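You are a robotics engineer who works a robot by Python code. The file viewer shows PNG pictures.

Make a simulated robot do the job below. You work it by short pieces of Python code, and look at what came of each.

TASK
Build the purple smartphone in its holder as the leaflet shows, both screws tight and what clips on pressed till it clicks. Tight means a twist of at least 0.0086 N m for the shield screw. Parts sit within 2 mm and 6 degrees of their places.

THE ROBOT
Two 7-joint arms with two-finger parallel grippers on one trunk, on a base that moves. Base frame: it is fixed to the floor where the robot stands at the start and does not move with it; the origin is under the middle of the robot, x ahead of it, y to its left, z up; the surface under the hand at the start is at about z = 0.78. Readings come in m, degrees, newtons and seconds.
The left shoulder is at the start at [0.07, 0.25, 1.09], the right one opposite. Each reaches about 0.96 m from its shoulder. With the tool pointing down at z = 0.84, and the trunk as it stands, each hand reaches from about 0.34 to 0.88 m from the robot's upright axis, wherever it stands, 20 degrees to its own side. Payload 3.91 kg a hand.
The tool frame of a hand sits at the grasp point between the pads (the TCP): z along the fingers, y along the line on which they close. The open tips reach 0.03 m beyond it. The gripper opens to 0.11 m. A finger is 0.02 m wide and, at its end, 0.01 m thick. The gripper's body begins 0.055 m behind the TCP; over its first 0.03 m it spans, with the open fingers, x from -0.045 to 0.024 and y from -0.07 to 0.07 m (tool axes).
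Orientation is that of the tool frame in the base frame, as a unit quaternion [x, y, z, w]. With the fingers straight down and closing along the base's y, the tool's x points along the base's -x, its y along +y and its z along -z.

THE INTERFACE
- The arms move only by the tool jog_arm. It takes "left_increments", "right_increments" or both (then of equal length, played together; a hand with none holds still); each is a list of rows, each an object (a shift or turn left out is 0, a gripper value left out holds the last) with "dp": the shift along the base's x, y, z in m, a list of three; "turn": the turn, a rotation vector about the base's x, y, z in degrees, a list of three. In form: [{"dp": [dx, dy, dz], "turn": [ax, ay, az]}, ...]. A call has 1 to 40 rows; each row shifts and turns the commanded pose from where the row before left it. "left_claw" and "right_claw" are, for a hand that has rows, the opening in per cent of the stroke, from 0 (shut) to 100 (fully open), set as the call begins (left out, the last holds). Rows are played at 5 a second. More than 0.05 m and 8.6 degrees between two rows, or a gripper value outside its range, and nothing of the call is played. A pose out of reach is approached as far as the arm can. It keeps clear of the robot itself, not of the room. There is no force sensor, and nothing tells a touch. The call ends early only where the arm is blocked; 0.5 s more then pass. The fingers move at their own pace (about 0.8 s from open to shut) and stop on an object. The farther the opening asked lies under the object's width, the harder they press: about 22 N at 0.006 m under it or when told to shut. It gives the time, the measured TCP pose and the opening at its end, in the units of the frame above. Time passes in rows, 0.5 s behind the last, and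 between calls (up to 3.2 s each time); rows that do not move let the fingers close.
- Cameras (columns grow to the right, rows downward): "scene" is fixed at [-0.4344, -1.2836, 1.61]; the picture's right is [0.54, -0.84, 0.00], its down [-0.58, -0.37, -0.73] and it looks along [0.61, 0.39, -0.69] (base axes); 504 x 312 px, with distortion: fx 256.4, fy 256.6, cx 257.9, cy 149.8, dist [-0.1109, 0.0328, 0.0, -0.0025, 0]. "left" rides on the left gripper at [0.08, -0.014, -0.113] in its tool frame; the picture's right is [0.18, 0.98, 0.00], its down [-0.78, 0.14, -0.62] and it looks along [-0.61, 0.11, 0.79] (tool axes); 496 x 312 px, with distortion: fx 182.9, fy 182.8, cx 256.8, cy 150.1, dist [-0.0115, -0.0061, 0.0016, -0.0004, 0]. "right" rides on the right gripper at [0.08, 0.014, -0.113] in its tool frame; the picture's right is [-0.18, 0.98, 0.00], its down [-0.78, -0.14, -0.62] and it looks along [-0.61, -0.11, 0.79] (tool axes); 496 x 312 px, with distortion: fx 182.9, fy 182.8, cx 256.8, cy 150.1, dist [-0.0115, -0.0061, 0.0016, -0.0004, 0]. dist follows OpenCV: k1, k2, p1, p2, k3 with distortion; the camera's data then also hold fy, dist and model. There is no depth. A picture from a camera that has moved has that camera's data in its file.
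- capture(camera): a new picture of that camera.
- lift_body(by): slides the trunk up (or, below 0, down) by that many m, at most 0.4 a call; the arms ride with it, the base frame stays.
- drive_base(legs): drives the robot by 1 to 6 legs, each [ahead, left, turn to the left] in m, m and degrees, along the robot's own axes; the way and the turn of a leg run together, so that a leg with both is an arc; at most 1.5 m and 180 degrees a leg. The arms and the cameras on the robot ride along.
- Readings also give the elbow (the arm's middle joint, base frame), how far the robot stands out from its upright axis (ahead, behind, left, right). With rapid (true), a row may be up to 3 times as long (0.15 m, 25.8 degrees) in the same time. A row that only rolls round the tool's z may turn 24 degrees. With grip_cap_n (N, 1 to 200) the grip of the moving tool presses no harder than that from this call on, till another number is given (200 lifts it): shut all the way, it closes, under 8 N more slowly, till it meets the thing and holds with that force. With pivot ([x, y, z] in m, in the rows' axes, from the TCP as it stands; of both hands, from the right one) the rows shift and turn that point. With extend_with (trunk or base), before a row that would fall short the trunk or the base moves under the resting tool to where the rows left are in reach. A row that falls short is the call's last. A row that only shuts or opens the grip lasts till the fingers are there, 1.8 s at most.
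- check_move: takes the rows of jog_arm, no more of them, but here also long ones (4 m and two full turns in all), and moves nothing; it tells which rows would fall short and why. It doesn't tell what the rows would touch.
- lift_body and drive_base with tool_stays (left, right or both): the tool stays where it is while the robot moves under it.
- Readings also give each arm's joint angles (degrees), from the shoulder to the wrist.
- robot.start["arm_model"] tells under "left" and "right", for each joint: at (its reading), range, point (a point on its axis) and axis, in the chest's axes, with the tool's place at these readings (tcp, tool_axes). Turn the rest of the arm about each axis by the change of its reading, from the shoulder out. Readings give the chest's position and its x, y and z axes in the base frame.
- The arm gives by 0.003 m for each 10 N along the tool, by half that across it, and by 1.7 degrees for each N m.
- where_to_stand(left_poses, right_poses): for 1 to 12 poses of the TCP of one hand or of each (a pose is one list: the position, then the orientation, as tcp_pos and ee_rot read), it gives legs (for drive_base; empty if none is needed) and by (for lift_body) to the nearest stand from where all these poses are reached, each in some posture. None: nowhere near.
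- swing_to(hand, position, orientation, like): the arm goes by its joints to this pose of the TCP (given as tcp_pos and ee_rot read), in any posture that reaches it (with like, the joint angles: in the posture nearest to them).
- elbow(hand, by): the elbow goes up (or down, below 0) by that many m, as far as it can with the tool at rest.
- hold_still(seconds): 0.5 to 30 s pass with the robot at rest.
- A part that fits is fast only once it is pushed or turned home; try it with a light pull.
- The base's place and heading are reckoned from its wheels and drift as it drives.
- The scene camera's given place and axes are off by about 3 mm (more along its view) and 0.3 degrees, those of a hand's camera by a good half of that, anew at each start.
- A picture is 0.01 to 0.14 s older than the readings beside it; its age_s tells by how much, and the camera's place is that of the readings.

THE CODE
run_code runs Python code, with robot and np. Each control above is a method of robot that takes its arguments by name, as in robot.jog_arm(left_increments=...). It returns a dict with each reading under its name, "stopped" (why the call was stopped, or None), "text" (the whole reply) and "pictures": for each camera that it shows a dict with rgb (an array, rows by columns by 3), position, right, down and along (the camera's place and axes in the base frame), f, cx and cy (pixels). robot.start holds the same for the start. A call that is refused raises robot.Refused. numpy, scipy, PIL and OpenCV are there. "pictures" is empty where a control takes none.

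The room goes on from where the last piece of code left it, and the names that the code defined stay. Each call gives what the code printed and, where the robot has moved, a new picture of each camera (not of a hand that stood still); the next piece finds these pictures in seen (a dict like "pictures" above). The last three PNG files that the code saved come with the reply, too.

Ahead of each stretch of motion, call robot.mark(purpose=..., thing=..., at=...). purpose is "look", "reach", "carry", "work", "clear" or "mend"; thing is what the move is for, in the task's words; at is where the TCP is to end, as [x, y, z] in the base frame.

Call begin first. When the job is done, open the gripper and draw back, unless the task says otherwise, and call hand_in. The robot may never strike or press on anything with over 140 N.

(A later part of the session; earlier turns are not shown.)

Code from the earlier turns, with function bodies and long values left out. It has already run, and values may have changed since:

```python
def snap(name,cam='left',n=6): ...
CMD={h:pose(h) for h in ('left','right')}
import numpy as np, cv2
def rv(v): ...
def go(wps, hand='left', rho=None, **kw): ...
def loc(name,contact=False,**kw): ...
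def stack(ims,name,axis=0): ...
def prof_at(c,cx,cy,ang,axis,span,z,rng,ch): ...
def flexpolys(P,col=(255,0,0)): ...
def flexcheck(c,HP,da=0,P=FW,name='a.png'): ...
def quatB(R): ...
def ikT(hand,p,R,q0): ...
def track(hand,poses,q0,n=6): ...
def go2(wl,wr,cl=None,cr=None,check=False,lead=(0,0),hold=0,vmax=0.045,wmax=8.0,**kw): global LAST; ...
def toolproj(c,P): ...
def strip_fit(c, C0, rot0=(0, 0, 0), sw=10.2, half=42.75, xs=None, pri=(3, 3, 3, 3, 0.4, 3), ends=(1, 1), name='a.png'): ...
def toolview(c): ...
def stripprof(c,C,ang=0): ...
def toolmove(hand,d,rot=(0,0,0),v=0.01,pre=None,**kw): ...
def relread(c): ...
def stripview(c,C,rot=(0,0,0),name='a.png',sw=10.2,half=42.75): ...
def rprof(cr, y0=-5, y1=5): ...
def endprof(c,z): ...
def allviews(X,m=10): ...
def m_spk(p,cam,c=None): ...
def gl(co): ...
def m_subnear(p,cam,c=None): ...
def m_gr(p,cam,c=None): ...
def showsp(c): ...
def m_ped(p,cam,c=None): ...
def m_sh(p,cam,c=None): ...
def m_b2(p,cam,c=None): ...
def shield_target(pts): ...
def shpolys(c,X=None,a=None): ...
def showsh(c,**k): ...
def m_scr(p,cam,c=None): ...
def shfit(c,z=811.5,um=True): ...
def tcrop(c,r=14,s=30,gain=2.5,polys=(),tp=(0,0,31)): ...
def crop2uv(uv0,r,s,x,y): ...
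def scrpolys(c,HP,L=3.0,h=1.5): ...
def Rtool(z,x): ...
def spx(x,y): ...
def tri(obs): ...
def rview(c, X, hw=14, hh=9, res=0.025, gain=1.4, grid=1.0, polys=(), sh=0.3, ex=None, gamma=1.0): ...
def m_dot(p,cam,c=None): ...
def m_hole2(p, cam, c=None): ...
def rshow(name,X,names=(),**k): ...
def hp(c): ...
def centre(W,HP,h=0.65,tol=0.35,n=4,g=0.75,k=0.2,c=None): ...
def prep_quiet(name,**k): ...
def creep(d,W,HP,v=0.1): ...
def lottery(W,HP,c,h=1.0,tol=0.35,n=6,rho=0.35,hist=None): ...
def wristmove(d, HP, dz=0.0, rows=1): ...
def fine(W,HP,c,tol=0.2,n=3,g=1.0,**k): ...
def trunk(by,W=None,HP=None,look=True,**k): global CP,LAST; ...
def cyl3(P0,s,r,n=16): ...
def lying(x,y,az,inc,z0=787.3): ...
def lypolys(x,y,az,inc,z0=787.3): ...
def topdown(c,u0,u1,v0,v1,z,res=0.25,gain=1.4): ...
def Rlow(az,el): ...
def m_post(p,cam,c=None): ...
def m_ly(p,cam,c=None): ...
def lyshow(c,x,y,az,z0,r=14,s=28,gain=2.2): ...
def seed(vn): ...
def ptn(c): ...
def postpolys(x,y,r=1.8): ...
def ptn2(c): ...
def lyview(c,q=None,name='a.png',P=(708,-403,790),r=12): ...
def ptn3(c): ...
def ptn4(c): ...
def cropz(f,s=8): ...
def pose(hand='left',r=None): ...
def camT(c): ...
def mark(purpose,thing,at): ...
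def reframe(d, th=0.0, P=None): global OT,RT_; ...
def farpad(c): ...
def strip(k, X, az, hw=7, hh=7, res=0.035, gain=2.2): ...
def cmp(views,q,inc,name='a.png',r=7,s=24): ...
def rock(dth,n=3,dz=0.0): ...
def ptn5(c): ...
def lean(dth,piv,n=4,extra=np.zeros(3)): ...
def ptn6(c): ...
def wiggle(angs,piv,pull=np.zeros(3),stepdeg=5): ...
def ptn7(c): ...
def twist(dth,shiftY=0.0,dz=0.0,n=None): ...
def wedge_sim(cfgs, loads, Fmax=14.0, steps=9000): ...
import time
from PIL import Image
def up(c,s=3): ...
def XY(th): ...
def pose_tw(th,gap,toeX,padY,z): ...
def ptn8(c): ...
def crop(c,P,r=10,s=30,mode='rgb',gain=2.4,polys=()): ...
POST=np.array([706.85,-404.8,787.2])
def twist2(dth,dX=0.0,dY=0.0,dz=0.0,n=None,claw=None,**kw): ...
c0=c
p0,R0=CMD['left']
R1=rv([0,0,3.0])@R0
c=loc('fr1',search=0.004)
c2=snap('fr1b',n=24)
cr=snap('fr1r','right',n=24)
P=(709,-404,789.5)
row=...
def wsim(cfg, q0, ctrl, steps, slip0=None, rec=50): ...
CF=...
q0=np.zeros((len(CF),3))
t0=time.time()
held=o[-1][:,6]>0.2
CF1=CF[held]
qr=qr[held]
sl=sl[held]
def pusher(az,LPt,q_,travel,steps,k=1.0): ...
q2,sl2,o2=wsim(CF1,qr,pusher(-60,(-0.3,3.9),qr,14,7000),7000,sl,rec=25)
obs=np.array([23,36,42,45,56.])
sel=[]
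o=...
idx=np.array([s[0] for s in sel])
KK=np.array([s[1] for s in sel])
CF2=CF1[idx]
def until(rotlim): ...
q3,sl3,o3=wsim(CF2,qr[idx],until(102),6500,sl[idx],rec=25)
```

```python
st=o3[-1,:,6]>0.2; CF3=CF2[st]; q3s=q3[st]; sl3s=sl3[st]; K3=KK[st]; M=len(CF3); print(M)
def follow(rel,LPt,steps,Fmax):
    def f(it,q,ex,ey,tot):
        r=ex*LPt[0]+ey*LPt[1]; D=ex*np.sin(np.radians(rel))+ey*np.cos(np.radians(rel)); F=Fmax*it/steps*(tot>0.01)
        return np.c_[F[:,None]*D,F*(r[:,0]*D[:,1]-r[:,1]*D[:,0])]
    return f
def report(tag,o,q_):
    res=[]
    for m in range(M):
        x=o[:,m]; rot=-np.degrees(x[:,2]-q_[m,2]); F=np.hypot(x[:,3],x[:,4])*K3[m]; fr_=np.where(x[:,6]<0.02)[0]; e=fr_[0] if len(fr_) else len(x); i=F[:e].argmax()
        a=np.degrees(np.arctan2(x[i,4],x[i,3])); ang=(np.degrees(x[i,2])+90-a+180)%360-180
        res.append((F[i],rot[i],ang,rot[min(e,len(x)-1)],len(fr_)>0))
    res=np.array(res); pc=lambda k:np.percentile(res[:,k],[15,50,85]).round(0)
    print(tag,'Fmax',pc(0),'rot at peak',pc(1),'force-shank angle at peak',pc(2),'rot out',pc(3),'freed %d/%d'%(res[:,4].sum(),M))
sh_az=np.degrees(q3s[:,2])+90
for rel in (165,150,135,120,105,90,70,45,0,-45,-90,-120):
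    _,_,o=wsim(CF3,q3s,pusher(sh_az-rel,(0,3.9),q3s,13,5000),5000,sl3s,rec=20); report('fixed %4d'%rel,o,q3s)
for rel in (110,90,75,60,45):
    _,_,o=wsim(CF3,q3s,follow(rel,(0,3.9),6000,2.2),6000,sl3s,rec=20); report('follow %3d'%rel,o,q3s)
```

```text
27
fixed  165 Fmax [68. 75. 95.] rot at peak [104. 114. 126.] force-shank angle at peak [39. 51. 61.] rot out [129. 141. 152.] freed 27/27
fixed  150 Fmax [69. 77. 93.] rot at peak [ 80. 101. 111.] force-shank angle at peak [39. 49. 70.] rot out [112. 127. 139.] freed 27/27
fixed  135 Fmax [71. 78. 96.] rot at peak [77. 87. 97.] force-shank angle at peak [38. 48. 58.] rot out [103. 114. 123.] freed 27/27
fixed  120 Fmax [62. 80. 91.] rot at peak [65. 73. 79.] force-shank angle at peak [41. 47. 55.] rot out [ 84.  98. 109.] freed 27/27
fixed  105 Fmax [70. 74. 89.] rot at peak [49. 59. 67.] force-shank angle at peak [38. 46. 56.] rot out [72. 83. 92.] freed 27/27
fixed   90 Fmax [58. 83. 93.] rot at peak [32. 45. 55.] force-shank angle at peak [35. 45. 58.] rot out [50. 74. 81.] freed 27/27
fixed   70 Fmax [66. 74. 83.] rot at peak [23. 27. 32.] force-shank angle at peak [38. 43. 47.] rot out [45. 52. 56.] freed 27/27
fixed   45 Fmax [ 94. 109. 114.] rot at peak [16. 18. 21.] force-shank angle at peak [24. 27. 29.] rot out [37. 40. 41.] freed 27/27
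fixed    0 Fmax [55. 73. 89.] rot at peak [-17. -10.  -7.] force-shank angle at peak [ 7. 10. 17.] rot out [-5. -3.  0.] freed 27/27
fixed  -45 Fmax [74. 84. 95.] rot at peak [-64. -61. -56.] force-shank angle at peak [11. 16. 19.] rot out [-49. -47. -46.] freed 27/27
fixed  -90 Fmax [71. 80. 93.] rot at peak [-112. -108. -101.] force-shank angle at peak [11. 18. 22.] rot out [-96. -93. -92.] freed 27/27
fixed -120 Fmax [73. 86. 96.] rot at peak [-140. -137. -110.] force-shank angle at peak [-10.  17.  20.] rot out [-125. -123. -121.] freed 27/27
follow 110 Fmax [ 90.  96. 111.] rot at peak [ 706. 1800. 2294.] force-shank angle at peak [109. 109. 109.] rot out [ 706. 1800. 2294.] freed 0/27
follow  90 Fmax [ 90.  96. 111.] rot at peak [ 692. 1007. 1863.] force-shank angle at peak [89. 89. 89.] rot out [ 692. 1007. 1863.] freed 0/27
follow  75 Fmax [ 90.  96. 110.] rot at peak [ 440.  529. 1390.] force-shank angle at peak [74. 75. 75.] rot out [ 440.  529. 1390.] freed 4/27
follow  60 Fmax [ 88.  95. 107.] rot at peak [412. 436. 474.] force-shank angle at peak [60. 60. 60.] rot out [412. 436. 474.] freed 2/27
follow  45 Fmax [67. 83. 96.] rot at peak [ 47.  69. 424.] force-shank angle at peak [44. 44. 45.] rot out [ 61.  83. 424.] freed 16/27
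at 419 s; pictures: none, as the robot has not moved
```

```python
def fsim(cfg,K,q0,slip0,path,steps,kf=25.,muf=1.0,rec=20,zlim=2.8):
    # path(it)-> theta (rad), toeX, commanded padY, kinematic flag ; all (M,) ; forces in N
    M=len(cfg); NB=13; kf=np.broadcast_to(kf,(M,)); muf=np.broadcast_to(muf,(M,))
    bc=np.zeros((M,NB,2))+50; ba=np.zeros((M,NB)); bh=np.ones((M,NB,2))*0.1; mu=np.zeros((M,NB)); ht=np.zeros(M); ks=np.ones((M,NB))
    for m,(n,ri,ro,wr,ph,mu_,t) in enumerate(cfg):
        n=int(n); a=np.radians(ph+360/n*np.arange(n)); rm=(ri+ro)/2
        bc[m,:n]=np.c_[np.cos(a),np.sin(a)]*rm; ba[m,:n]=a; bh[m,:n]=[(ro-ri)/2,(ri+(ro-ri)*wr)*np.tan(np.pi/n)]; mu[m]=mu_; ht[m]=t
    mu[:,12]=muf; ks[:,12]=kf/K; bh[:,12]=[6,4]
    q=q0.copy(); slip=np.zeros((M,2,NB)); 
    if slip0 is not None: slip[:,:,:12]=slip0[:,:,:12]
    dq=np.zeros((M,3)); out=[]; dot=lambda a,b:(a*b).sum(-1); sg=lambda x:np.tanh(x/0.04); yf=None; Ff=np.zeros((M,2)); prev=None; over=np.zeros(M,bool); FP=np.zeros(M)
    for it in range(steps):
        th,tx,yc,kin,side=path(it); Xv=np.c_[np.cos(th),np.sin(th)]; Yv=np.c_[-Xv[:,1],Xv[:,0]]*side[:,None]
        if yf is None: yf=np.maximum(yc,1.85)
        fy=np.clip(3.7*(yc-yf),-22,22)-dot(Ff,Yv); wall=np.sqrt(np.maximum(1.85**2-np.minimum(tx,0)**2,0))
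        yn=np.where(kin,yc,yf+np.clip(fy/K*0.03,-0.03,0.03)); FP=np.where(yn<wall,np.maximum(-fy,0),0); yf=np.maximum(yn,wall)
        cor=Xv*tx[:,None]+Yv*yf[:,None]; bc[:,12]=cor-6*Xv+4*Yv; ba[:,12]=th; vb=np.zeros((M,NB,2)); vb[:,12]=0 if prev is None else cor-prev; prev=cor
        Bx=np.stack([np.cos(ba),np.sin(ba)],-1); By=np.stack([-np.sin(ba),np.cos(ba)],-1)
        ex=np.c_[np.cos(q[:,2]),np.sin(q[:,2])]; ey=np.c_[-ex[:,1],ex[:,0]]; W=np.zeros((M,3)); tot=np.zeros(M); Ff=np.zeros((M,2)); pf=np.zeros(M)
        for si in range(2):
            h=np.c_[np.full(M,2.15),ht/2] if si==0 else np.c_[np.full(M,.82),np.full(M,1.8)]
            cc=q[:,:2]+(0 if si==0 else ey*(ht/2+1.8)[:,None]); d=cc[:,None]-bc
            Ax=np.broadcast_to(ex[:,None],d.shape); Ay=np.broadcast_to(ey[:,None],d.shape); AX=np.stack([Ax,Ay,Bx,By],2)
            ra=h[:,0,None,None]*abs(dot(AX,Ax[:,:,None]))+h[:,1,None,None]*abs(dot(AX,Ay[:,:,None])); rb=bh[...,0,None]*abs(dot(AX,Bx[:,:,None]))+bh[...,1,None]*abs(dot(AX,By[:,:,None]))
            dn=dot(AX,d[:,:,None]); pen=ra+rb-abs(dn); k=pen.argmin(-1)[...,None]; dep=np.maximum(np.take_along_axis(pen,k,-1)[...,0],0)
            if si==1: over|=dep[:,12]>zlim; pf=dep[:,12].copy()
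            dep[:,12]*=~over
            n=np.take_along_axis(AX*np.sign(dn)[...,None],k[...,None],2)[:,:,0]; k=k[...,0]
            pb=bc+Bx*(bh[...,0]*sg(dot(Bx,n)))[...,None]+By*(bh[...,1]*sg(dot(By,n)))[...,None]
            pa=cc[:,None]-Ax*(h[:,0,None]*sg(dot(Ax,n)))[...,None]-Ay*(h[:,1,None]*sg(dot(Ay,n)))[...,None]
            t=np.stack([-n[...,1],n[...,0]],-1); useb=k<2
            P=np.where(useb[...,None],pb-n*dep[...,None]/2,pa+n*dep[...,None]/2)
            rc=np.where(useb[...,None],cc[:,None],bc); lim=np.where(k==0,h[:,1,None],np.where(k==1,h[:,0,None],np.where(k==2,bh[...,1],bh[...,0])))
            u=dot(P-rc,t); P=P+t*(np.clip(u,-lim,lim)-u)[...,None]; r=P-q[:,None,:2]
            vt=dot(dq[:,None,:2]+dq[:,2,None,None]*np.stack([-r[...,1],r[...,0]],-1)-vb,t); N=dep*ks
            slip[:,si]=np.clip(slip[:,si]-3*vt,-mu*N,mu*N)
            f=n*N[...,None]+t*slip[:,si][...,None]; W[:,:2]+=f.sum(1); W[:,2]+=(r[...,0]*f[...,1]-r[...,1]*f[...,0]).sum(1); tot+=dep[:,:12].sum(1); Ff+=f[:,12]*K[:,None]
        dq=W*[0.02,0.02,0.006]; dq=dq/np.maximum(1,np.abs(dq*[1,1,2]).max(1)/0.03)[:,None]; q+=dq
        if it%rec==0: out.append(np.c_[q,dot(Ff,Xv),dot(Ff,Yv),tot,tx,yf,pf,FP,over])
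    return q,slip,np.array(out)
# replay of the real try (frame: x = old head plane, az 22)
rng=np.random.default_rng(1); NS=700
CA_=np.array([(n,ri,ri+rng.uniform(0.65,0.85),rng.choice([0.5,1.0]),rng.uniform(0,360/n),rng.choice([0.4,0.5,0.6,0.8,1.0]),rng.uniform(1.1,1.5)) for n,ri in zip(rng.choice([6,8,8,10,12],NS),rng.uniform(0.92,1.1,NS))])
q0=np.c_[rng.uniform(1.3,1.7,NS),rng.uniform(-0.1,0.3,NS),np.zeros(NS)]
qa,sa,o=wsim(CA_,q0,lambda it,q,ex,ey,tot:np.zeros((len(q),3)),500); ok=(o[-1][:,6]>0.2)&(abs(qa[:,2])<0.2); CA_,qa,sa=CA_[ok],qa[ok],sa[ok]; MM=len(CA_)
Ka=rng.uniform(35,90,MM); kfa=rng.uniform(20,45,MM); mfa=rng.choice([0.8,1.0,1.2,1.5,2.0],MM); ex_=rng.normal(0,0.3,MM); ey_=rng.normal(0.2,0.3,MM)
TR_=np.array([(-35,-3.8,2.1),(-39.4,-1.43,1.24),(-39.9,-1.01,2.18),(-40.7,-0.31,2.48),(-42.3,1.18,3.12),(-43.9,2.64,2.6),(-44.8,3.34,2.5),(-45.6,4.2,2.6),(-51.3,8.86,4.42),(-51.3,8.86,6.5),(-44,3.5,7.5)]); SEG=400
def preal(it):
    a=[np.interp(it/SEG,np.arange(len(TR_)),TR_[:,j]) for j in range(3)]; return np.full(MM,np.radians(a[0]-22)),a[1]+ex_,a[2]+ey_,np.ones(MM,bool),np.ones(MM)
t0=time.time(); qb,sb,ob=fsim(CA_,Ka,qa,sa,preal,SEG*10+1,kfa,mfa); print(MM,time.time()-t0)
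at=lambda j:ob[j*SEG//20]
Fx=np.array([at(j)[:,3] for j in range(1,7)]).T; Fy=np.array([at(j)[:,4] for j in range(1,7)]).T
rot=lambda j:-np.degrees(at(j)[:,2])
cost=(((Fx-[14,23,36,42,45,56])/7)**2).sum(1)+(((Fy-[0,7,5,1,1,1])/14)**2).sum(1)+((rot(4)-62)/15)**2+((rot(6)-95)/15)**2+((rot(8)-112)/20)**2+((rot(10)-55)/15)**2+100*(ob[-1][:,5]<0.2)
for m in np.argsort(cost)[:25]:
    a=qb[m,2]; print('%.0f'%cost[m],CA_[m].round(2),'K %.0f kf %.0f muf %.1f'%(Ka[m],kfa[m],mfa[m]),'Fx',Fx[m].round(0),'Fy',Fy[m].round(0),'rot',np.round([rot(j)[m] for j in (4,6,7,8,10)]),'end (%.2f %.2f) N %.1f'%(qb[m,:2]@[np.cos(a),np.sin(a)],qb[m,:2]@[-np.sin(a),np.cos(a)],ob[-1][m,5]))
print('freed in replay',(ob[-1][:,5]<0.2).mean())
```

```text
593 58.82076978683472
32 [ 8.    1.    1.71  0.5  13.58  1.    1.21] K 51 kf 26 muf 2.0 Fx [34. 24. 31. 32. 47. 64.] Fy [-31.  -7.   2.  26.  21.  20.] rot [ 57.  79.  96. 101.  88.] end (1.22 0.73) N 2.8
34 [ 8.    1.09  1.9   1.   37.1   0.5   1.3 ] K 89 kf 38 muf 1.5 Fx [38. 32. 40. 38. 47. 70.] Fy [-34.  14.   9.  -5.   2.  -0.] rot [54. 73. 80. 99. 93.] end (1.36 1.46) N 2.8
34 [ 8.    1.04  1.69  0.5  34.38  0.8   1.16] K 84 kf 22 muf 1.5 Fx [27. 23. 29. 26. 40. 54.] Fy [-30.  19.  30.  28.  22.  10.] rot [55. 70. 64. 63. 63.] end (1.22 0.78) N 2.6
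36 [12.    0.98  1.71  1.    3.98  0.5   1.45] K 71 kf 34 muf 1.0 Fx [38. 25. 30. 25. 43. 62.] Fy [-34.  -4.  -1.  18.   9.   7.] rot [56. 75. 87. 94. 88.] end (1.77 0.32) N 3.3
37 [10.    1.07  1.88  0.5  10.23  0.5   1.1 ] K 54 kf 25 muf 1.5 Fx [35. 25. 30. 25. 38. 51.] Fy [-35. -26. -23.  -4.  -3.   2.] rot [59. 83. 98. 94. 79.] end (1.49 0.83) N 2.7
41 [12.    1.08  1.82  0.5   7.1   0.6   1.42] K 55 kf 29 muf 0.8 Fx [43. 19. 24. 27. 45. 50.] Fy [-34.   6.  10.  22.   9.   7.] rot [57. 84. 91. 91. 86.] end (1.66 0.39) N 2.8
44 [12.    0.93  1.71  0.5  27.02  0.8   1.5 ] K 66 kf 22 muf 0.8 Fx [41. 38. 43. 37. 37. 49.] Fy [-33.  14.   6.  30.   4.  -4.] rot [47. 69. 77. 90. 89.] end (1.68 0.21) N 3.1
44 [ 8.    0.99  1.64  0.5  18.55  1.    1.19] K 38 kf 23 muf 2.0 Fx [35. 28. 30. 26. 40. 43.] Fy [-19. -14. -25.  -5.  -5.  -3.] rot [ 60.  93.  98. 113. 113.] end (1.13 0.48) N 2.9
44 [12.    1.08  1.77  0.5   3.86  0.4   1.15] K 72 kf 23 muf 1.0 Fx [39. 21. 25. 30. 40. 54.] Fy [-33. -21. -16.  30.  13.  13.] rot [56. 75. 92. 91. 88.] end (1.62 0.40) N 2.2
46 [ 8.    0.96  1.71  1.   35.58  0.6   1.47] K 64 kf 22 muf 1.0 Fx [38. 33. 36. 29. 43. 53.] Fy [-38.   3.  -3.   0. -45.  21.] rot [56. 71. 85. 97. 86.] end (1.45 1.18) N 3.0
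47 [10.    0.94  1.66  1.   24.27  0.8   1.16] K 73 kf 25 muf 2.0 Fx [38. 32. 39. 41. 40. 52.] Fy [-32.  -7.  -5.  20. -38. -39.] rot [48. 78. 93. 84. 84.] end (1.42 0.41) N 3.2
47 [12.    1.02  1.83  1.   25.69  0.4   1.32] K 66 kf 22 muf 1.0 Fx [40. 36. 42. 25. 30. 40.] Fy [-32.  -1. -12.  12.   1.   4.] rot [52. 75. 88. 78. 66.] end (1.77 0.37) N 3.1
48 [12.    0.95  1.72  0.5   1.57  0.4   1.26] K 84 kf 31 muf 0.8 Fx [42. 11. 21. 26. 39. 54.] Fy [-33.   0.  17.  13.  20.  15.] rot [54. 74. 90. 88. 88.] end (1.74 0.29) N 2.5
48 [10.    1.07  1.72  0.5  14.96  0.6   1.15] K 60 kf 33 muf 1.0 Fx [24. 16. 26. 26. 29. 34.] Fy [-20. -11.  -8.  -9. -26. -28.] rot [50. 79. 92. 96. 95.] end (1.43 0.50) N 2.5
49 [ 8.    0.98  1.7   0.5  17.82  0.8   1.28] K 38 kf 24 muf 1.5 Fx [36. 27. 28. 22. 35. 38.] Fy [-29. -18. -25.  -8.  -3.   1.] rot [ 60.  93. 100. 103.  97.] end (1.39 1.04) N 2.7
49 [ 8.    1.01  1.66  0.5  11.92  0.8   1.37] K 89 kf 26 muf 1.0 Fx [33. 32. 36. 43. 57. 58.] Fy [ -9. -10. -12.  43. -37. -41.] rot [55. 80. 61. 59. 59.] end (1.67 1.09) N 2.4
50 [10.    0.98  1.73  0.5  22.7   0.5   1.33] K 76 kf 22 muf 0.8 Fx [35. 29. 34. 40. 44. 40.] Fy [-28.  19.  14.  32. -11. -49.] rot [49. 67. 67. 60. 50.] end (1.50 0.37) N 2.8
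50 [10.    0.97  1.63  0.5   3.85  0.4   1.2 ] K 64 kf 30 muf 1.5 Fx [25. 12. 19. 20. 32. 37.] Fy [-28. -10.  -3.  22.  24.  26.] rot [ 57.  88. 103.  74.  69.] end (1.77 0.33) N 1.9
52 [12.    1.02  1.84  1.   14.79  0.5   1.19] K 38 kf 27 muf 2.0 Fx [32. 22. 26. 18. 28. 35.] Fy [-26.  -8. -10.  26. -14.  15.] rot [ 58.  87. 103.  81.  78.] end (1.64 0.44) N 3.1
54 [10.    1.08  1.88  1.   10.47  0.6   1.16] K 75 kf 31 muf 1.2 Fx [49. 33. 39. 39. 54. 73.] Fy [-41. -23. -21.  12.   3.   5.] rot [57. 78. 90. 97. 69.] end (1.55 0.59) N 3.0
55 [ 6.    1.03  1.79  0.5  52.29  1.    1.15] K 65 kf 31 muf 1.5 Fx [40. 36. 44. 48. 52. 43.] Fy [-36.   3.  -1.   3. -13. -60.] rot [52. 80. 93. 78. 68.] end (0.93 0.72) N 3.1
56 [10.    1.07  1.74  0.5   5.63  0.8   1.1 ] K 64 kf 27 muf 1.0 Fx [40. 20. 26. 33. 49. 32.] Fy [-32.  -9.  -1.  27.  12. -42.] rot [58. 85. 91. 76. 74.] end (1.27 0.57) N 2.7
56 [ 8.    1.09  1.85  1.   17.21  0.8   1.17] K 74 kf 28 muf 1.5 Fx [24. 11. 20. 31. 48. 58.] Fy [-19.  -5.  10.  46. -38. -52.] rot [52. 70. 75. 85. 78.] end (1.26 0.70) N 3.2
57 [10.    0.93  1.59  0.5   7.75  0.6   1.27] K 62 kf 24 muf 1.0 Fx [43. 31. 34. 26. 39. 49.] Fy [-40. -31. -22.   8.   5.  18.] rot [ 59.  86. 106. 100. 100.] end (1.50 0.34) N 2.6
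60 [12.    0.93  1.77  1.   13.66  0.4   1.4 ] K 59 kf 21 muf 2.0 Fx [38. 35. 43. 26. 20. 33.] Fy [-36. -13. -11.   3.  -8.  -6.] rot [51. 79. 88. 89. 77.] end (1.81 0.30) N 3.4
freed in replay 0.4536256323777403
at 419 s; pictures: none, as the robot has not moved
```

```python
top=np.argsort(cost)[:70]; top=top[ob[-1][top,5]>0.2]; CE,KE,qE,sE,kfE,mfE=CA_[top],Ka[top],qb[top],sb[top],kfa[top],mfa[top]; ME=len(top)
sE=sE.copy(); sE[:,:,12]=0
shaz=qE[:,2]+np.pi/2
def strat(tag,rel,ycf,side=1,x0=-3.5,x1=11,steps=3600,muf=None):
    def path(it):
        tx=x0+(x1-x0)*it/steps; return shaz-side*np.radians(rel+ (tx-x0)*0.0),np.full(ME,tx),np.full(ME,ycf(tx)),np.zeros(ME,bool),np.full(ME,side)
    q,s,o=fsim(CE,KE,qE,sE,path,steps,kfE,mfE if muf is None else muf)
    free=o[-1][:,5]<0.05; F=(o[:,:,3]+o[:,:,9]).max(0); mf=mfE if muf is None else np.full(ME,muf)
    print('%-34s freed %2d/%d'%(tag,free.sum(),ME),' by muf',{float(u):'%d/%d'%(free[mf==u].sum(),(mf==u).sum()) for u in np.unique(mf)},'Fx max',np.percentile(F,[20,50,85]).round(0),'rode over',int(o[-1][:,10].sum()))
    return o
t0=time.time()
o=strat('tip, hug post',103,lambda tx:0.8)
o=strat('tip, Y=3.0',103,lambda tx:3.0)
o=strat('tip, hug then open',103,lambda tx:1.5 if tx<2.2 else 9)
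o=strat('tip, hug then half open',103,lambda tx:1.5 if tx<2.2 else 5)
o=strat('tip, hug post hard',103,lambda tx:-5)
for rel in (60,75,130): o=strat('tip, hug post rel %d'%rel,rel,lambda tx:0.8,x0=-5)
for rel in (-20,0,20): o=strat('rim, hug post rel %d'%rel,rel,lambda tx:0.8,side=-1)
o=strat('tip ccw, hug post',100,lambda tx:0.8,side=-1,x0=-5)
M=ME; K3=KE
_,_,o=wsim(CE,qE,pusher(np.degrees(shaz),(0,2.5),qE,6,3000),3000,sE[:,:,:12],rec=20); report('pure pull',o,qE)
print(time.time()-t0)
```

```text
tip, hug post                      freed 17/70  by muf {0.8: '5/18', 1.0: '4/16', 1.2: '1/7', 1.5: '5/18', 2.0: '2/11'} Fx max [ 76.  90. 114.] rode over 53
tip, Y=3.0                         freed 19/70  by muf {0.8: '4/18', 1.0: '4/16', 1.2: '3/7', 1.5: '6/18', 2.0: '2/11'} Fx max [41. 49. 68.] rode over 0
tip, hug then open                 freed 18/70  by muf {0.8: '6/18', 1.0: '4/16', 1.2: '1/7', 1.5: '5/18', 2.0: '2/11'} Fx max [63. 72. 94.] rode over 51
tip, hug then half open            freed 18/70  by muf {0.8: '5/18', 1.0: '5/16', 1.2: '1/7', 1.5: '5/18', 2.0: '2/11'} Fx max [ 64.  76. 100.] rode over 52
tip, hug post hard                 freed 17/70  by muf {0.8: '5/18', 1.0: '4/16', 1.2: '1/7', 1.5: '5/18', 2.0: '2/11'} Fx max [ 95. 108. 132.] rode over 53
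tip, hug post rel 60               freed 10/70  by muf {0.8: '1/18', 1.0: '2/16', 1.2: '2/7', 1.5: '2/18', 2.0: '3/11'} Fx max [ 52.  70. 126.] rode over 1
tip, hug post rel 75               freed 14/70  by muf {0.8: '2/18', 1.0: '3/16', 1.2: '2/7', 1.5: '4/18', 2.0: '3/11'} Fx max [ 94. 130. 170.] rode over 18
tip, hug post rel 130              freed 25/70  by muf {0.8: '6/18', 1.0: '6/16', 1.2: '3/7', 1.5: '5/18', 2.0: '5/11'} Fx max [ 66.  89. 127.] rode over 45
rim, hug post rel -20              freed  1/70  by muf {0.8: '0/18', 1.0: '0/16', 1.2: '0/7', 1.5: '1/18', 2.0: '0/11'} Fx max [41. 51. 72.] rode over 0
rim, hug post rel 0                freed  8/70  by muf {0.8: '0/18', 1.0: '0/16', 1.2: '0/7', 1.5: '4/18', 2.0: '4/11'} Fx max [44. 61. 88.] rode over 0
rim, hug post rel 20               freed 12/70  by muf {0.8: '2/18', 1.0: '2/16', 1.2: '1/7', 1.5: '3/18', 2.0: '4/11'} Fx max [52. 68. 94.] rode over 0
tip ccw, hug post                  freed  0/70  by muf {0.8: '0/18', 1.0: '0/16', 1.2: '0/7', 1.5: '0/18', 2.0: '0/11'} Fx max [ 85. 100. 130.] rode over 16
pure pull Fmax [ 71. 121. 148.] rot at peak [-31. -22. -11.] force-shank angle at peak [11. 22. 31.] rot out [-11.  -9.  -1.] freed 70/70
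84.10333681106567
at 419 s; pictures: none, as the robot has not moved
```

```python
def tipdrive(rel,travel,steps,kt=0.5):
    a=shaz-np.radians(rel); D=np.c_[np.cos(a),np.sin(a)]; ey0=np.c_[np.cos(shaz),np.sin(shaz)]; T0=qE[:,:2]+ey0*4.0
    def f(it,q,ex,ey,tot):
        r=ey*4.0; F=kt*(T0+D*travel*it/steps-q[:,:2]-r)*(tot>0.01)[:,None]
        return np.c_[F,r[:,0]*F[:,1]-r[:,1]*F[:,0]]
    return f
t0=time.time()
for rel in (220,200,190,180,170,160,150,140,125,110):
    _,_,o=wsim(CE,qE,tipdrive(rel,14,4000),4000,sE[:,:,:12],rec=20); report('tip path %d'%rel,o,qE)
print(time.time()-t0)
```

```text
tip path 220 Fmax [ 85. 126. 159.] rot at peak [-147. -126.  -77.] force-shank angle at peak [-100.  -15.   16.] rot out [-167. -139. -137.] freed 60/70
tip path 200 Fmax [127. 198. 263.] rot at peak [-149. -144. -138.] force-shank angle at peak [-28. -17. -10.] rot out [-156. -147. -142.] freed 7/70
tip path 190 Fmax [138. 189. 258.] rot at peak [-150.  -16.   14.] force-shank angle at peak [-171. -163.  -26.] rot out [-154. -108.   64.] freed 46/70
tip path 180 Fmax [ 95. 134. 181.] rot at peak [ 9. 28. 37.] force-shank angle at peak [-176.  176.  179.] rot out [151. 156. 164.] freed 48/70
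tip path 170 Fmax [ 78. 110. 152.] rot at peak [ 16.  41. 139.] force-shank angle at peak [ 25. 165. 173.] rot out [140. 147. 152.] freed 65/70
tip path 160 Fmax [ 66.  98. 134.] rot at peak [ 18.  49. 123.] force-shank angle at peak [ 24. 146. 163.] rot out [125. 134. 137.] freed 67/70
tip path 150 Fmax [ 63.  88. 132.] rot at peak [ 27. 105. 111.] force-shank angle at peak [ 26.  35. 147.] rot out [113. 120. 124.] freed 70/70
tip path 140 Fmax [ 49.  71. 104.] rot at peak [33. 79. 91.] force-shank angle at peak [ 33.  57. 132.] rot out [ 94. 101. 108.] freed 70/70
tip path 125 Fmax [ 45.  72. 116.] rot at peak [42. 65. 75.] force-shank angle at peak [31. 43. 88.] rot out [72. 85. 91.] freed 70/70
tip path 110 Fmax [45. 65. 87.] rot at peak [34. 43. 52.] force-shank angle at peak [36. 54. 69.] rot out [54. 62. 69.] freed 70/70
60.630271911621094
at 419 s; pictures: none, as the robot has not moved
```

```python
def scan(specs,steps=2600,x0=-3.0,x1=9.5,zlim=2.9):
    n=len(specs); rep=lambda a:np.concatenate([a]*n); S=np.repeat(np.array(specs,float),ME,0); sh_=rep(shaz)
    def path(it):
        tx=x0+(x1-x0)*it/steps; return sh_-np.radians(S[:,0]),np.full(len(S),tx),S[:,1]+S[:,3]*np.clip((tx-S[:,2])/0.6,0,1),np.zeros(len(S),bool),np.ones(len(S))
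    q,s,o=fsim(rep(CE),rep(KE),rep(qE),rep(sE),path,steps,rep(kfE),rep(mfE),zlim=zlim)
    for j,sp in enumerate(specs):
        x=o[:,j*ME:(j+1)*ME]; free=x[-1][:,5]<0.05; F=(x[:,:,3]+x[:,:,9]).max(0)
        print(sp,'freed %2d/%d'%(free.sum(),ME),'muf<=1: %d/%d'%(free[mfE<=1].sum(),(mfE<=1).sum()),'K<65: %d/%d'%(free[KE<65].sum(),(KE<65).sum()),'Fx',np.percentile(F,[20,50,85]).round(0),'rode',int(x[-1][:,10].sum()))
t0=time.time()
scan([(103,y,xo,dy) for y in (2.3,2.8) for xo in (1.5,3.0) for dy in (3,7)]+[(103,3.3,2.5,3),(103,3.3,2.5,7)])
print(time.time()-t0)
```

```text
(103, 2.3, 1.5, 3) freed 22/70 muf<=1: 12/34 K<65: 15/34 Fx [58. 66. 88.] rode 2
(103, 2.3, 1.5, 7) freed 20/70 muf<=1: 10/34 K<65: 14/34 Fx [56. 64. 86.] rode 2
(103, 2.3, 3.0, 3) freed 22/70 muf<=1: 11/34 K<65: 15/34 Fx [58. 67. 88.] rode 4
(103, 2.3, 3.0, 7) freed 20/70 muf<=1: 10/34 K<65: 14/34 Fx [57. 67. 88.] rode 2
(103, 2.8, 1.5, 3) freed 19/70 muf<=1: 9/34 K<65: 14/34 Fx [45. 54. 72.] rode 0
(103, 2.8, 1.5, 7) freed 15/70 muf<=1: 7/34 K<65: 12/34 Fx [43. 51. 71.] rode 0
(103, 2.8, 3.0, 3) freed 19/70 muf<=1: 8/34 K<65: 14/34 Fx [47. 56. 74.] rode 0
(103, 2.8, 3.0, 7) freed 16/70 muf<=1: 7/34 K<65: 13/34 Fx [47. 56. 73.] rode 0
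(103, 3.3, 2.5, 3) freed 11/70 muf<=1: 4/34 K<65: 8/34 Fx [35. 42. 59.] rode 0
(103, 3.3, 2.5, 7) freed  9/70 muf<=1: 3/34 K<65: 7/34 Fx [35. 42. 59.] rode 0
35.39858150482178
at 419 s; pictures: none, as the robot has not moved
```

```python
def rockscan(specs,cyc=5,per=700):
    n=len(specs); rep=lambda a:np.concatenate([a]*n); S=np.repeat(np.array(specs,float),ME,0); sh_=rep(shaz); K_=rep(KE)
    A=np.c_[np.cos(sh_),np.sin(sh_)]; L=np.c_[A[:,1],-A[:,0]]
    def f(it,q,ex,ey,tot):
        r=ey*2.9; side=S[:,1]*np.sin(2*np.pi*it/per)*(it>200)+S[:,2]; F=(A*(S[:,0]*min(1,it/200))[:,None]+L*side[:,None])/K_[:,None]*(tot>0.01)[:,None]
        return np.c_[F,r[:,0]*F[:,1]-r[:,1]*F[:,0]]
    q,s,o=wsim(rep(CE),rep(qE),f,cyc*per,rep(sE[:,:,:12]),rec=50)
    for j,sp in enumerate(specs):
        x=o[:,j*ME:(j+1)*ME]; free=x[-1][:,6]<0.05; rr=np.degrees(x[:,:,2]-qE[:,2])
        print(sp,'freed %2d/%d'%(free.sum(),ME),'K<65: %d/%d'%(free[KE<65].sum(),(KE<65).sum()),'after 1 cycle',int((x[per//50][:,6]<0.05).sum()),'rock range',np.median(rr.min(0)[~free]).round(0),np.median(rr.max(0)[~free]).round(0))
t0=time.time()
rockscan([(P,S,0) for P in (35,44,60) for S in (14,30,44)]+[(20,60,0),(35,60,0)])
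print(time.time()-t0); print(np.percentile(KE,[10,50,90]),np.unique(CE[:,5],return_counts=True))
```

```text
(35, 14, 0) freed  3/70 K<65: 2/34 after 1 cycle 3 rock range 0.0 11.0
(35, 30, 0) freed 11/70 K<65: 9/34 after 1 cycle 5 rock range -1.0 29.0
(35, 44, 0) freed 24/70 K<65: 19/34 after 1 cycle 5 rock range -3.0 41.0
(44, 14, 0) freed  7/70 K<65: 5/34 after 1 cycle 7 rock range 0.0 12.0
(44, 30, 0) freed 13/70 K<65: 10/34 after 1 cycle 8 rock range 0.0 28.0
(44, 44, 0) freed 27/70 K<65: 22/34 after 1 cycle 7 rock range -2.0 40.0
(60, 14, 0) freed 13/70 K<65: 10/34 after 1 cycle 11 rock range 0.0 13.0
(60, 30, 0) freed 28/70 K<65: 22/34 after 1 cycle 16 rock range 0.0 23.0
(60, 44, 0) freed 36/70 K<65: 28/34 after 1 cycle 18 rock range -1.0 35.0
(20, 60, 0) freed 45/70 K<65: 27/34 after 1 cycle 7 rock range -16.0 49.0
(35, 60, 0) freed 47/70 K<65: 28/34 after 1 cycle 12 rock range -8.0 46.0
46.5300612449646
[39.0011881  65.27449025 85.79587607] (array([0.4, 0.5, 0.6, 0.8, 1. ]), array([ 8, 10, 14, 22, 16]))
at 419 s; pictures: none, as the robot has not moved
```

```python
def cycscan(specs,cyc=6,per=700):
    n=len(specs); rep=lambda a:np.concatenate([a]*n); S=np.repeat(np.array(specs,float),ME,0); K_=rep(KE); a=rep(shaz)-np.radians(S[:,0])
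    X=np.c_[np.cos(a),np.sin(a)]; Y=np.c_[-X[:,1],X[:,0]]
    def f(it,q,ex,ey,tot):
        r=ey*2.3; w=0.5-0.5*np.cos(2*np.pi*it/per); fx=np.where(it<per/2,S[:,2]*w,S[:,1]+(S[:,2]-S[:,1])*w); fy=np.minimum(S[:,3],0.8*fx)
        F=(X*fx[:,None]+Y*fy[:,None])/K_[:,None]*(tot>0.01)[:,None]
        return np.c_[F,r[:,0]*F[:,1]-r[:,1]*F[:,0]]
    q,s,o=wsim(rep(CE),rep(qE),f,cyc*per,rep(sE[:,:,:12]),rec=50)
    for j,sp in enumerate(specs):
        x=o[:,j*ME:(j+1)*ME]; free=x[-1][:,6]<0.05; rr=-np.degrees(x[:,:,2]-qE[:,2]); k=per//50
        print(sp,'freed after cycles',[int((x[min(len(x)-1,(i+1)*k)][:,6]<0.05).sum()) for i in range(cyc)],'rot 1st peak',np.median(rr[:k].max(0)[~free]).round(0),'last',np.median(rr[-k:].min(0)[~free]).round(0),np.median(rr[-k:].max(0)[~free]).round(0))
t0=time.time()
cycscan([(103,lo,hi,fy) for lo in (0,25) for hi in (55,65,75) for fy in (0,20)])
print(time.time()-t0)
```

```text
(103, 0, 55, 0) freed after cycles [7, 9, 9, 11, 11, 12] rot 1st peak 11.0 last 1.0 11.0
(103, 0, 55, 20) freed after cycles [5, 8, 10, 11, 11, 11] rot 1st peak 9.0 last 0.0 9.0
(103, 0, 65, 0) freed after cycles [12, 16, 19, 19, 20, 21] rot 1st peak 14.0 last 2.0 15.0
(103, 0, 65, 20) freed after cycles [11, 12, 15, 15, 16, 18] rot 1st peak 12.0 last 1.0 13.0
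(103, 0, 75, 0) freed after cycles [19, 26, 30, 31, 32, 33] rot 1st peak 18.0 last 6.0 19.0
(103, 0, 75, 20) freed after cycles [17, 26, 26, 26, 27, 28] rot 1st peak 16.0 last 3.0 16.0
(103, 25, 55, 0) freed after cycles [7, 7, 7, 7, 7, 7] rot 1st peak 11.0 last 8.0 12.0
(103, 25, 55, 20) freed after cycles [7, 8, 8, 9, 9, 10] rot 1st peak 10.0 last 5.0 10.0
(103, 25, 65, 0) freed after cycles [12, 13, 13, 13, 13, 14] rot 1st peak 15.0 last 10.0 15.0
(103, 25, 65, 20) freed after cycles [11, 11, 13, 13, 13, 13] rot 1st peak 13.0 last 8.0 13.0
(103, 25, 75, 0) freed after cycles [20, 24, 24, 26, 26, 26] rot 1st peak 20.0 last 13.0 21.0
(103, 25, 75, 20) freed after cycles [17, 22, 26, 26, 26, 26] rot 1st peak 16.0 last 10.0 16.0
59.85981774330139
at 419 s; pictures: none, as the robot has not moved
```

```python
TR2=np.array([(-35,-3.8,2.1),(-39.4,-1.43,1.54),(-39.9,-1.01,4.28),(-40.7,-0.31,3.98),(-42.3,1.18,3.32),(-43.9,2.64,3.0),(-44.8,3.34,2.8),(-45.8,4.3,2.4),(-51.3,8.86,2.6),(-51.3,8.86,9.0),(-44,3.5,7.0)]); SEG=300
POOL=[]
def replay(NS,seed,base=None):
    rng=np.random.default_rng(seed)
    if base is None:
        n=rng.choice([6,8,8,10,12],NS); ri=rng.uniform(0.92,1.1,NS)
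        P=np.c_[n,ri,ri+rng.uniform(0.65,0.85,NS),rng.choice([0.5,1.0],NS),rng.uniform(0,1,NS)*360/n,rng.uniform(0.35,1.0,NS),rng.uniform(1.1,1.5,NS),rng.uniform(1.3,1.7,NS),rng.uniform(-0.1,0.3,NS),rng.uniform(35,90,NS),rng.uniform(18,40,NS),rng.uniform(0.8,1.8,NS),rng.normal(-0.3,0.35,NS),rng.normal(0.1,0.3,NS)]
    else:
        P=base[rng.integers(0,len(base),NS)]+rng.normal(0,1,(NS,14))*[0,0.02,0.03,0,3,0.05,0.05,0.05,0.05,5,2,0.12,0.15,0.12]; P[:,5]=np.clip(P[:,5],0.3,1.05); P[:,11]=np.maximum(P[:,11],P[:,5])
    qa,sa,o=wsim(P[:,:7],np.c_[P[:,7:9],np.zeros(NS)],lambda it,q,ex,ey,tot:np.zeros((len(q),3)),300); ok=(o[-1][:,6]>0.2)&(abs(qa[:,2])<0.2); P,qa,sa=P[ok],qa[ok],sa[ok]; MM=len(P)
    def pr(it):
        a=[np.interp(it/SEG,np.arange(len(TR2)),TR2[:,j]) for j in range(3)]; return np.full(MM,np.radians(a[0]-22)),a[1]+P[:,12],a[2]+P[:,13],np.zeros(MM,bool),np.ones(MM)
    qb,sb,ob=fsim(P[:,:7],P[:,9],qa,sa,pr,SEG*10+1,P[:,10],P[:,11],rec=10,zlim=3.0)
    at=lambda j:ob[max(0,j*SEG//10-1):j*SEG//10+2].mean(0)
    Fx=np.array([at(j)[:,3]+at(j)[:,9] for j in range(1,7)]).T; Yp=np.array([at(j)[:,7]-P[:,13] for j in (1,2,3,4,5,6,8)]).T; ro=np.array([-np.degrees(at(j)[:,2]) for j in (4,6,8,10)]).T
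    cost=(((Fx-[14,23,36,42,45,56])/6)**2).sum(1)+(((Yp-[1.24,2.18,2.48,3.12,2.6,2.5,4.42])/0.5)**2).sum(1)+(((ro-[62,92,112,55])/[12,12,18,14])**2).sum(1)+100*(ob[-1][:,5]<0.2)+(P[:,12]/0.6)**2+(P[:,13]/0.5)**2
    for m in range(MM): POOL.append((cost[m],P[m],qb[m],sb[m],Fx[m],Yp[m],ro[m],ob[-1][m,5]))
    POOL.sort(key=lambda x:x[0])
def show(n=12):
    for cst,P,q,s,Fx,Yp,ro,N in POOL[:n]:
        a=q[2]; print('%.0f'%cst,P[[0,1,2,5,6]].round(2),'K %.0f kf %.0f muf %.1f off'%tuple(P[9:12]),P[12:].round(1),'Fx',Fx.round(0),'Y',Yp.round(1),'rot',ro.round(0),'end (%.2f %.2f) N %.1f'%(q[:2]@[np.cos(a),np.sin(a)],q[:2]@[-np.sin(a),np.cos(a)],N))
t0=time.time(); replay(1100,5); show(); print(time.time()-t0)
```

```text
26 [10.    1.04  1.82  0.88  1.23] K 64 kf 27 muf 1.1 off [-0.6 -0.3] Fx [22. 22. 30. 40. 42. 56.] Y [2.3 2.8 3.  3.4 3.1 3.  5. ] rot [48. 71. 66. 56.] end (1.51 0.52) N 3.2
35 [8.   1.1  1.76 0.56 1.49] K 80 kf 30 muf 1.6 off [-0.2  0.2] Fx [25. 15. 25. 35. 37. 55.] Y [2.3 2.9 3.1 3.3 3.5 3.4 5.1] rot [54. 79. 77. 68.] end (1.51 1.35) N 2.5
39 [12.    0.94  1.65  0.84  1.39] K 56 kf 21 muf 1.4 off [-0.8 -0.3] Fx [22. 28. 38. 32. 34. 40.] Y [2.1 2.4 2.6 3.1 3.3 2.9 4.7] rot [41. 67. 65. 61.] end (1.53 0.30) N 3.4
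40 [8.   1.05 1.8  0.66 1.35] K 89 kf 35 muf 1.5 off [-0.8 -0.4] Fx [22. 23. 39. 47. 56. 62.] Y [2.3 2.7 2.9 3.5 3.6 3.7 5.6] rot [48. 74. 73. 59.] end (1.47 1.25) N 2.6
41 [8.   1.01 1.85 0.7  1.35] K 78 kf 40 muf 1.3 off [-0.6  0. ] Fx [27. 23. 41. 45. 64. 64.] Y [2.2 2.7 2.9 3.4 3.4 3.5 5.3] rot [52. 79. 75. 63.] end (1.41 1.32) N 2.7
44 [12.    1.01  1.74  0.67  1.38] K 66 kf 22 muf 0.8 off [-0.8 -0.2] Fx [23. 28. 38. 29. 38. 39.] Y [2.2 2.6 2.7 3.2 3.3 3.3 5.1] rot [44. 69. 65. 40.] end (1.77 0.35) N 2.6
47 [8.   0.92 1.65 0.86 1.4 ] K 74 kf 32 muf 1.3 off [-0.9 -0.5] Fx [27. 36. 48. 47. 42. 60.] Y [2.4 2.6 2.9 3.5 3.3 3.3 5.3] rot [44. 67. 66. 56.] end (1.51 0.48) N 2.6
47 [12.    1.02  1.68  0.55  1.23] K 56 kf 30 muf 1.0 off [-0.7 -0.1] Fx [20. 14. 25. 26. 36. 38.] Y [2.3 3.1 3.3 3.7 3.4 3.3 4.6] rot [54. 83. 82. 63.] end (1.62 0.43) N 2.9
48 [8.   1.06 1.83 0.98 1.38] K 39 kf 22 muf 1.4 off [-0.7 -0.3] Fx [28. 26. 29. 30. 31. 43.] Y [2.2 2.9 3.2 3.8 3.4 3.3 5.1] rot [52. 74. 72. 55.] end (1.37 0.74) N 3.2
50 [6.   1.04 1.84 0.83 1.41] K 65 kf 22 muf 1.4 off [-1.2 -0.2] Fx [15. 16. 25. 42. 41. 46.] Y [2.1 2.5 2.7 3.  3.6 3.5 5.6] rot [36. 64. 52. 43.] end (1.45 1.26) N 2.4
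51 [8.   0.94 1.76 0.99 1.34] K 51 kf 35 muf 1.0 off [-0.6  0.2] Fx [42. 35. 37. 39. 43. 56.] Y [2.3 3.  3.4 3.9 3.4 3.2 4.8] rot [56. 81. 68. 55.] end (1.47 0.67) N 3.2
55 [10.    0.98  1.64  0.67  1.45] K 86 kf 25 muf 0.9 off [-0.6 -0.4] Fx [32. 28. 41. 51. 51. 48.] Y [2.2 2.8 3.  3.5 3.7 3.9 5.6] rot [39. 71. 66. 54.] end (1.61 1.21) N 2.9
62.391823291778564
at 419 s; pictures: none, as the robot has not moved
```

```python
t0=time.time()
replay(600,6,np.array([p[1] for p in POOL[:50]])); replay(600,7,np.array([p[1] for p in POOL[:40]])); show(20); print(time.time()-t0)
```

```text
22 [8.   0.93 1.69 0.87 1.1 ] K 50 kf 30 muf 1.7 off [-1.1 -0.1] Fx [20. 26. 37. 43. 39. 49.] Y [2.1 2.4 2.7 3.3 3.1 3.1 4.7] rot [46. 74. 72. 58.] end (1.25 0.58) N 3.2
23 [8.   1.05 1.74 1.05 1.33] K 49 kf 34 muf 1.2 off [-1.1 -0.1] Fx [22. 28. 34. 39. 42. 55.] Y [2.1 2.5 2.9 3.4 3.1 3.1 4.3] rot [49. 73. 95. 88.] end (1.11 0.46) N 3.7
24 [10.    0.93  1.7   0.9   1.13] K 82 kf 32 muf 1.5 off [-0.6 -0.1] Fx [19. 20. 35. 48. 56. 64.] Y [2.1 2.5 2.7 3.1 3.2 2.7 4.6] rot [46. 73. 68. 62.] end (1.42 0.41) N 2.7
25 [10.    1.07  1.82  0.8   1.21] K 60 kf 26 muf 1.0 off [-0.6 -0.3] Fx [21. 20. 28. 36. 41. 55.] Y [2.2 2.7 3.  3.3 3.  2.9 5. ] rot [50. 71. 67. 56.] end (1.49 0.55) N 3.1
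26 [10.    1.05  1.77  0.84  1.2 ] K 73 kf 30 muf 1.2 off [-0.8 -0.2] Fx [21. 20. 31. 43. 42. 56.] Y [2.1 2.7 3.  3.4 3.2 3.1 4.9] rot [45. 70. 66. 55.] end (1.51 0.52) N 2.9
26 [10.    1.04  1.82  0.88  1.23] K 64 kf 27 muf 1.1 off [-0.6 -0.3] Fx [22. 22. 30. 40. 42. 56.] Y [2.3 2.8 3.  3.4 3.1 3.  5. ] rot [48. 71. 66. 56.] end (1.51 0.52) N 3.2
27 [10.    1.06  1.8   0.89  1.21] K 72 kf 28 muf 1.1 off [-0.6 -0.2] Fx [24. 23. 32. 43. 45. 58.] Y [2.2 2.8 3.  3.4 3.1 3.  5. ] rot [47. 70. 64. 54.] end (1.52 0.51) N 3.0
27 [10.    1.09  1.79  0.92  1.27] K 60 kf 26 muf 0.9 off [-0.6 -0.3] Fx [21. 24. 29. 38. 41. 54.] Y [2.3 2.7 3.  3.4 3.1 3.1 5. ] rot [48. 71. 65. 57.] end (1.48 0.54) N 3.0
27 [10.    1.05  1.79  0.87  1.28] K 63 kf 26 muf 1.0 off [-0.5 -0.3] Fx [23. 24. 31. 39. 42. 55.] Y [2.3 2.8 3.1 3.4 3.1 3.1 5. ] rot [48. 71. 65. 55.] end (1.53 0.49) N 3.1
27 [10.    1.03  1.78  0.87  1.29] K 65 kf 27 muf 0.9 off [-0.8 -0.2] Fx [21. 25. 30. 43. 38. 51.] Y [2.2 2.6 2.9 3.3 3.1 3.  4.9] rot [43. 70. 64. 55.] end (1.53 0.48) N 3.2
28 [10.    1.09  1.77  1.    1.31] K 62 kf 28 muf 1.0 off [-0.7 -0.2] Fx [22. 24. 29. 39. 40. 53.] Y [2.2 2.7 3.  3.4 3.1 3.1 5. ] rot [47. 71. 66. 55.] end (1.53 0.49) N 3.0
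28 [10.    1.04  1.83  0.89  1.2 ] K 63 kf 29 muf 0.9 off [-0.8 -0.2] Fx [22. 21. 29. 39. 42. 56.] Y [2.2 2.8 3.1 3.4 3.2 3.1 5. ] rot [47. 71. 64. 54.] end (1.51 0.52) N 3.1
28 [10.    1.06  1.84  1.    1.25] K 65 kf 25 muf 1.0 off [-0.8 -0.4] Fx [18. 24. 36. 50. 45. 55.] Y [2.2 2.5 2.7 3.2 3.1 3.  5.1] rot [40. 67. 63. 56.] end (1.35 0.56) N 3.6
28 [8.   1.05 1.74 0.6  1.34] K 92 kf 32 muf 1.6 off [-0.8 -0.2] Fx [20. 21. 35. 44. 51. 55.] Y [2.1 2.6 2.8 3.3 3.4 3.5 5.3] rot [46. 73. 73. 60.] end (1.50 1.24) N 2.4
29 [10.    1.05  1.83  0.89  1.19] K 67 kf 30 muf 0.9 off [-0.8 -0.2] Fx [20. 18. 29. 41. 51. 55.] Y [2.1 2.8 3.  3.4 3.5 3.  5. ] rot [46. 71. 66. 56.] end (1.51 0.53) N 3.1
29 [10.    1.02  1.82  0.94  1.26] K 62 kf 28 muf 0.9 off [-0.8 -0.2] Fx [22. 21. 30. 40. 40. 53.] Y [2.2 2.8 3.  3.4 3.2 3.1 5. ] rot [46. 70. 63. 54.] end (1.55 0.48) N 3.2
29 [12.    0.98  1.52  0.58  1.23] K 82 kf 36 muf 1.6 off [-1.2 -0.2] Fx [12. 16. 29. 35. 35. 47.] Y [2.  2.5 2.8 3.3 3.3 3.1 4.1] rot [44. 71. 96. 78.] end (1.63 0.35) N 2.2
29 [10.    0.92  1.71  0.9   1.22] K 77 kf 30 muf 1.6 off [-0.5 -0.2] Fx [22. 24. 38. 49. 53. 43.] Y [2.2 2.6 2.7 3.1 3.2 3.  4.8] rot [45. 70. 67. 61.] end (1.41 0.38) N 2.9
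29 [12.    0.94  1.6   0.72  1.16] K 81 kf 36 muf 1.5 off [-1.2 -0.2] Fx [11. 14. 29. 39. 33. 48.] Y [2.  2.5 2.7 3.2 3.2 3.1 4.2] rot [43. 70. 93. 79.] end (1.58 0.36) N 2.3
29 [10.    1.09  1.88  0.81  1.15] K 61 kf 28 muf 0.8 off [-0.6 -0.2] Fx [21. 19. 27. 38. 51. 56.] Y [2.2 2.8 3.1 3.4 3.5 3.  4.9] rot [50. 72. 66. 56.] end (1.47 0.61) N 3.1
71.19953536987305
at 419 s; pictures: none, as the robot has not moved
```

```python
E_=POOL[:120:3]; PE=np.array([p[1] for p in E_]); CE,KE,kfE,mfE=PE[:,:7],PE[:,9],PE[:,10],PE[:,11]; qE=np.array([p[2] for p in E_]); sE=np.array([p[3] for p in E_]); sE[:,:,12]=0; ME=len(E_); shaz=qE[:,2]+np.pi/2
M=ME; K3=KE; t0=time.time()
_,_,o=wsim(CE,qE,pusher(np.degrees(shaz),(0,2.5),qE,8,2500),2500,sE[:,:,:12],rec=20); report('pure pull',o,qE)
for rel in (125,110,90,70,50):
    _,_,o=wsim(CE,qE,tipdrive(rel,12,2500),2500,sE[:,:,:12],rec=20); report('tip path %d'%rel,o,qE)
scan([(rel,y,xo,dy) for rel in (103,125) for (y,xo,dy) in ((0.8,0,0),(1.8,2.0,4),(2.3,2.0,3),(2.3,9,0))],x0=-4)
kf0=kfE.copy(); kfE=KE.copy(); print('stiff pusher'); scan([(103,0.8,0,0),(103,1.8,2.0,4),(103,2.5,2.0,4)],x0=-4); kfE=kf0
print(time.time()-t0)
```

```text
pure pull Fmax [ 42. 104. 129.] rot at peak [-29. -23.  -9.] force-shank angle at peak [ 9. 23. 29.] rot out [-10.  -7.   8.] freed 40/40
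tip path 125 Fmax [ 56.  94. 119.] rot at peak [32. 72. 75.] force-shank angle at peak [31. 36. 99.] rot out [76. 88. 90.] freed 40/40
tip path 110 Fmax [52. 78. 87.] rot at peak [27. 47. 50.] force-shank angle at peak [44. 51. 74.] rot out [51. 66. 68.] freed 40/40
tip path 90 Fmax [ 59. 106. 130.] rot at peak [19. 39. 42.] force-shank angle at peak [28. 34. 51.] rot out [34. 54. 57.] freed 40/40
tip path 70 Fmax [ 51. 129. 146.] rot at peak [13. 29. 31.] force-shank angle at peak [23. 25. 32.] rot out [23. 41. 43.] freed 40/40
tip path 50 Fmax [ 60. 130. 167.] rot at peak [ 8. 18. 19.] force-shank angle at peak [20. 21. 26.] rot out [16. 29. 31.] freed 40/40
(103, 0.8, 0, 0) freed 12/40 muf<=1: 0/10 K<65: 3/26 Fx [ 84.  94. 118.] rode 26
(103, 1.8, 2.0, 4) freed 11/40 muf<=1: 0/10 K<65: 3/26 Fx [72. 81. 99.] rode 26
(103, 2.3, 2.0, 3) freed 11/40 muf<=1: 0/10 K<65: 4/26 Fx [65. 71. 93.] rode 3
(103, 2.3, 9, 0) freed 11/40 muf<=1: 0/10 K<65: 5/26 Fx [66. 73. 95.] rode 4
(125, 0.8, 0, 0) freed 11/40 muf<=1: 0/10 K<65: 2/26 Fx [ 74.  83. 135.] rode 27
(125, 1.8, 2.0, 4) freed 14/40 muf<=1: 0/10 K<65: 5/26 Fx [60. 72. 89.] rode 2
(125, 2.3, 2.0, 3) freed 11/40 muf<=1: 0/10 K<65: 3/26 Fx [54. 62. 72.] rode 0
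(125, 2.3, 9, 0) freed 14/40 muf<=1: 0/10 K<65: 5/26 Fx [56. 62. 75.] rode 0
stiff pusher
(103, 0.8, 0, 0) freed 40/40 muf<=1: 10/10 K<65: 26/26 Fx [109. 128. 154.] rode 0
(103, 1.8, 2.0, 4) freed 40/40 muf<=1: 10/10 K<65: 26/26 Fx [103. 121. 142.] rode 0
(103, 2.5, 2.0, 4) freed 40/40 muf<=1: 10/10 K<65: 26/26 Fx [ 89. 104. 117.] rode 0
38.268338441848755
at 419 s; pictures: none, as the robot has not moved
```

```python
t0=time.time()
for zl in (3.2,9):
    print('zlim',zl); scan([(103,0.8,0,0),(103,1.8,3.0,3),(118,0.8,0,0),(118,1.8,2.5,3),(135,0.8,0,0),(135,1.8,2.0,4)],x0=-4.5,zlim=zl)
rockscan([(35,44,0),(44,44,0),(55,44,0),(44,30,0)],cyc=8,per=600)
print(time.time()-t0)
```

```text
zlim 3.2
(103, 0.8, 0, 0) freed 12/40 muf<=1: 0/10 K<65: 3/26 Fx [ 89. 101. 118.] rode 1
(103, 1.8, 3.0, 3) freed 12/40 muf<=1: 0/10 K<65: 3/26 Fx [ 78.  86. 103.] rode 0
(118, 0.8, 0, 0) freed 14/40 muf<=1: 0/10 K<65: 4/26 Fx [ 94. 103. 120.] rode 21
(118, 1.8, 2.5, 3) freed 14/40 muf<=1: 0/10 K<65: 4/26 Fx [69. 77. 93.] rode 0
(135, 0.8, 0, 0) freed 15/40 muf<=1: 0/10 K<65: 5/26 Fx [ 62.  91. 115.] rode 0
(135, 1.8, 2.0, 4) freed 12/40 muf<=1: 0/10 K<65: 3/26 Fx [58. 64. 83.] rode 0
zlim 9
(103, 0.8, 0, 0) freed 12/40 muf<=1: 0/10 K<65: 3/26 Fx [ 89. 101. 118.] rode 0
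(103, 1.8, 3.0, 3) freed 12/40 muf<=1: 0/10 K<65: 3/26 Fx [ 78.  86. 103.] rode 0
(118, 0.8, 0, 0) freed 15/40 muf<=1: 0/10 K<65: 5/26 Fx [ 94. 105. 121.] rode 0
(118, 1.8, 2.5, 3) freed 14/40 muf<=1: 0/10 K<65: 4/26 Fx [69. 77. 93.] rode 0
(135, 0.8, 0, 0) freed 15/40 muf<=1: 0/10 K<65: 5/26 Fx [ 62.  91. 115.] rode 0
(135, 1.8, 2.0, 4) freed 12/40 muf<=1: 0/10 K<65: 3/26 Fx [58. 64. 83.] rode 0
(35, 44, 0) freed 13/40 K<65: 5/26 after 1 cycle 8 rock range -3.0 38.0
(44, 44, 0) freed 14/40 K<65: 6/26 after 1 cycle 9 rock range -2.0 37.0
(55, 44, 0) freed 16/40 K<65: 8/26 after 1 cycle 12 rock range -1.0 35.0
(44, 30, 0) freed  9/40 K<65: 3/26 after 1 cycle 8 rock range 0.0 25.0
40.20767068862915
at 419 s; pictures: none, as the robot has not moved
```

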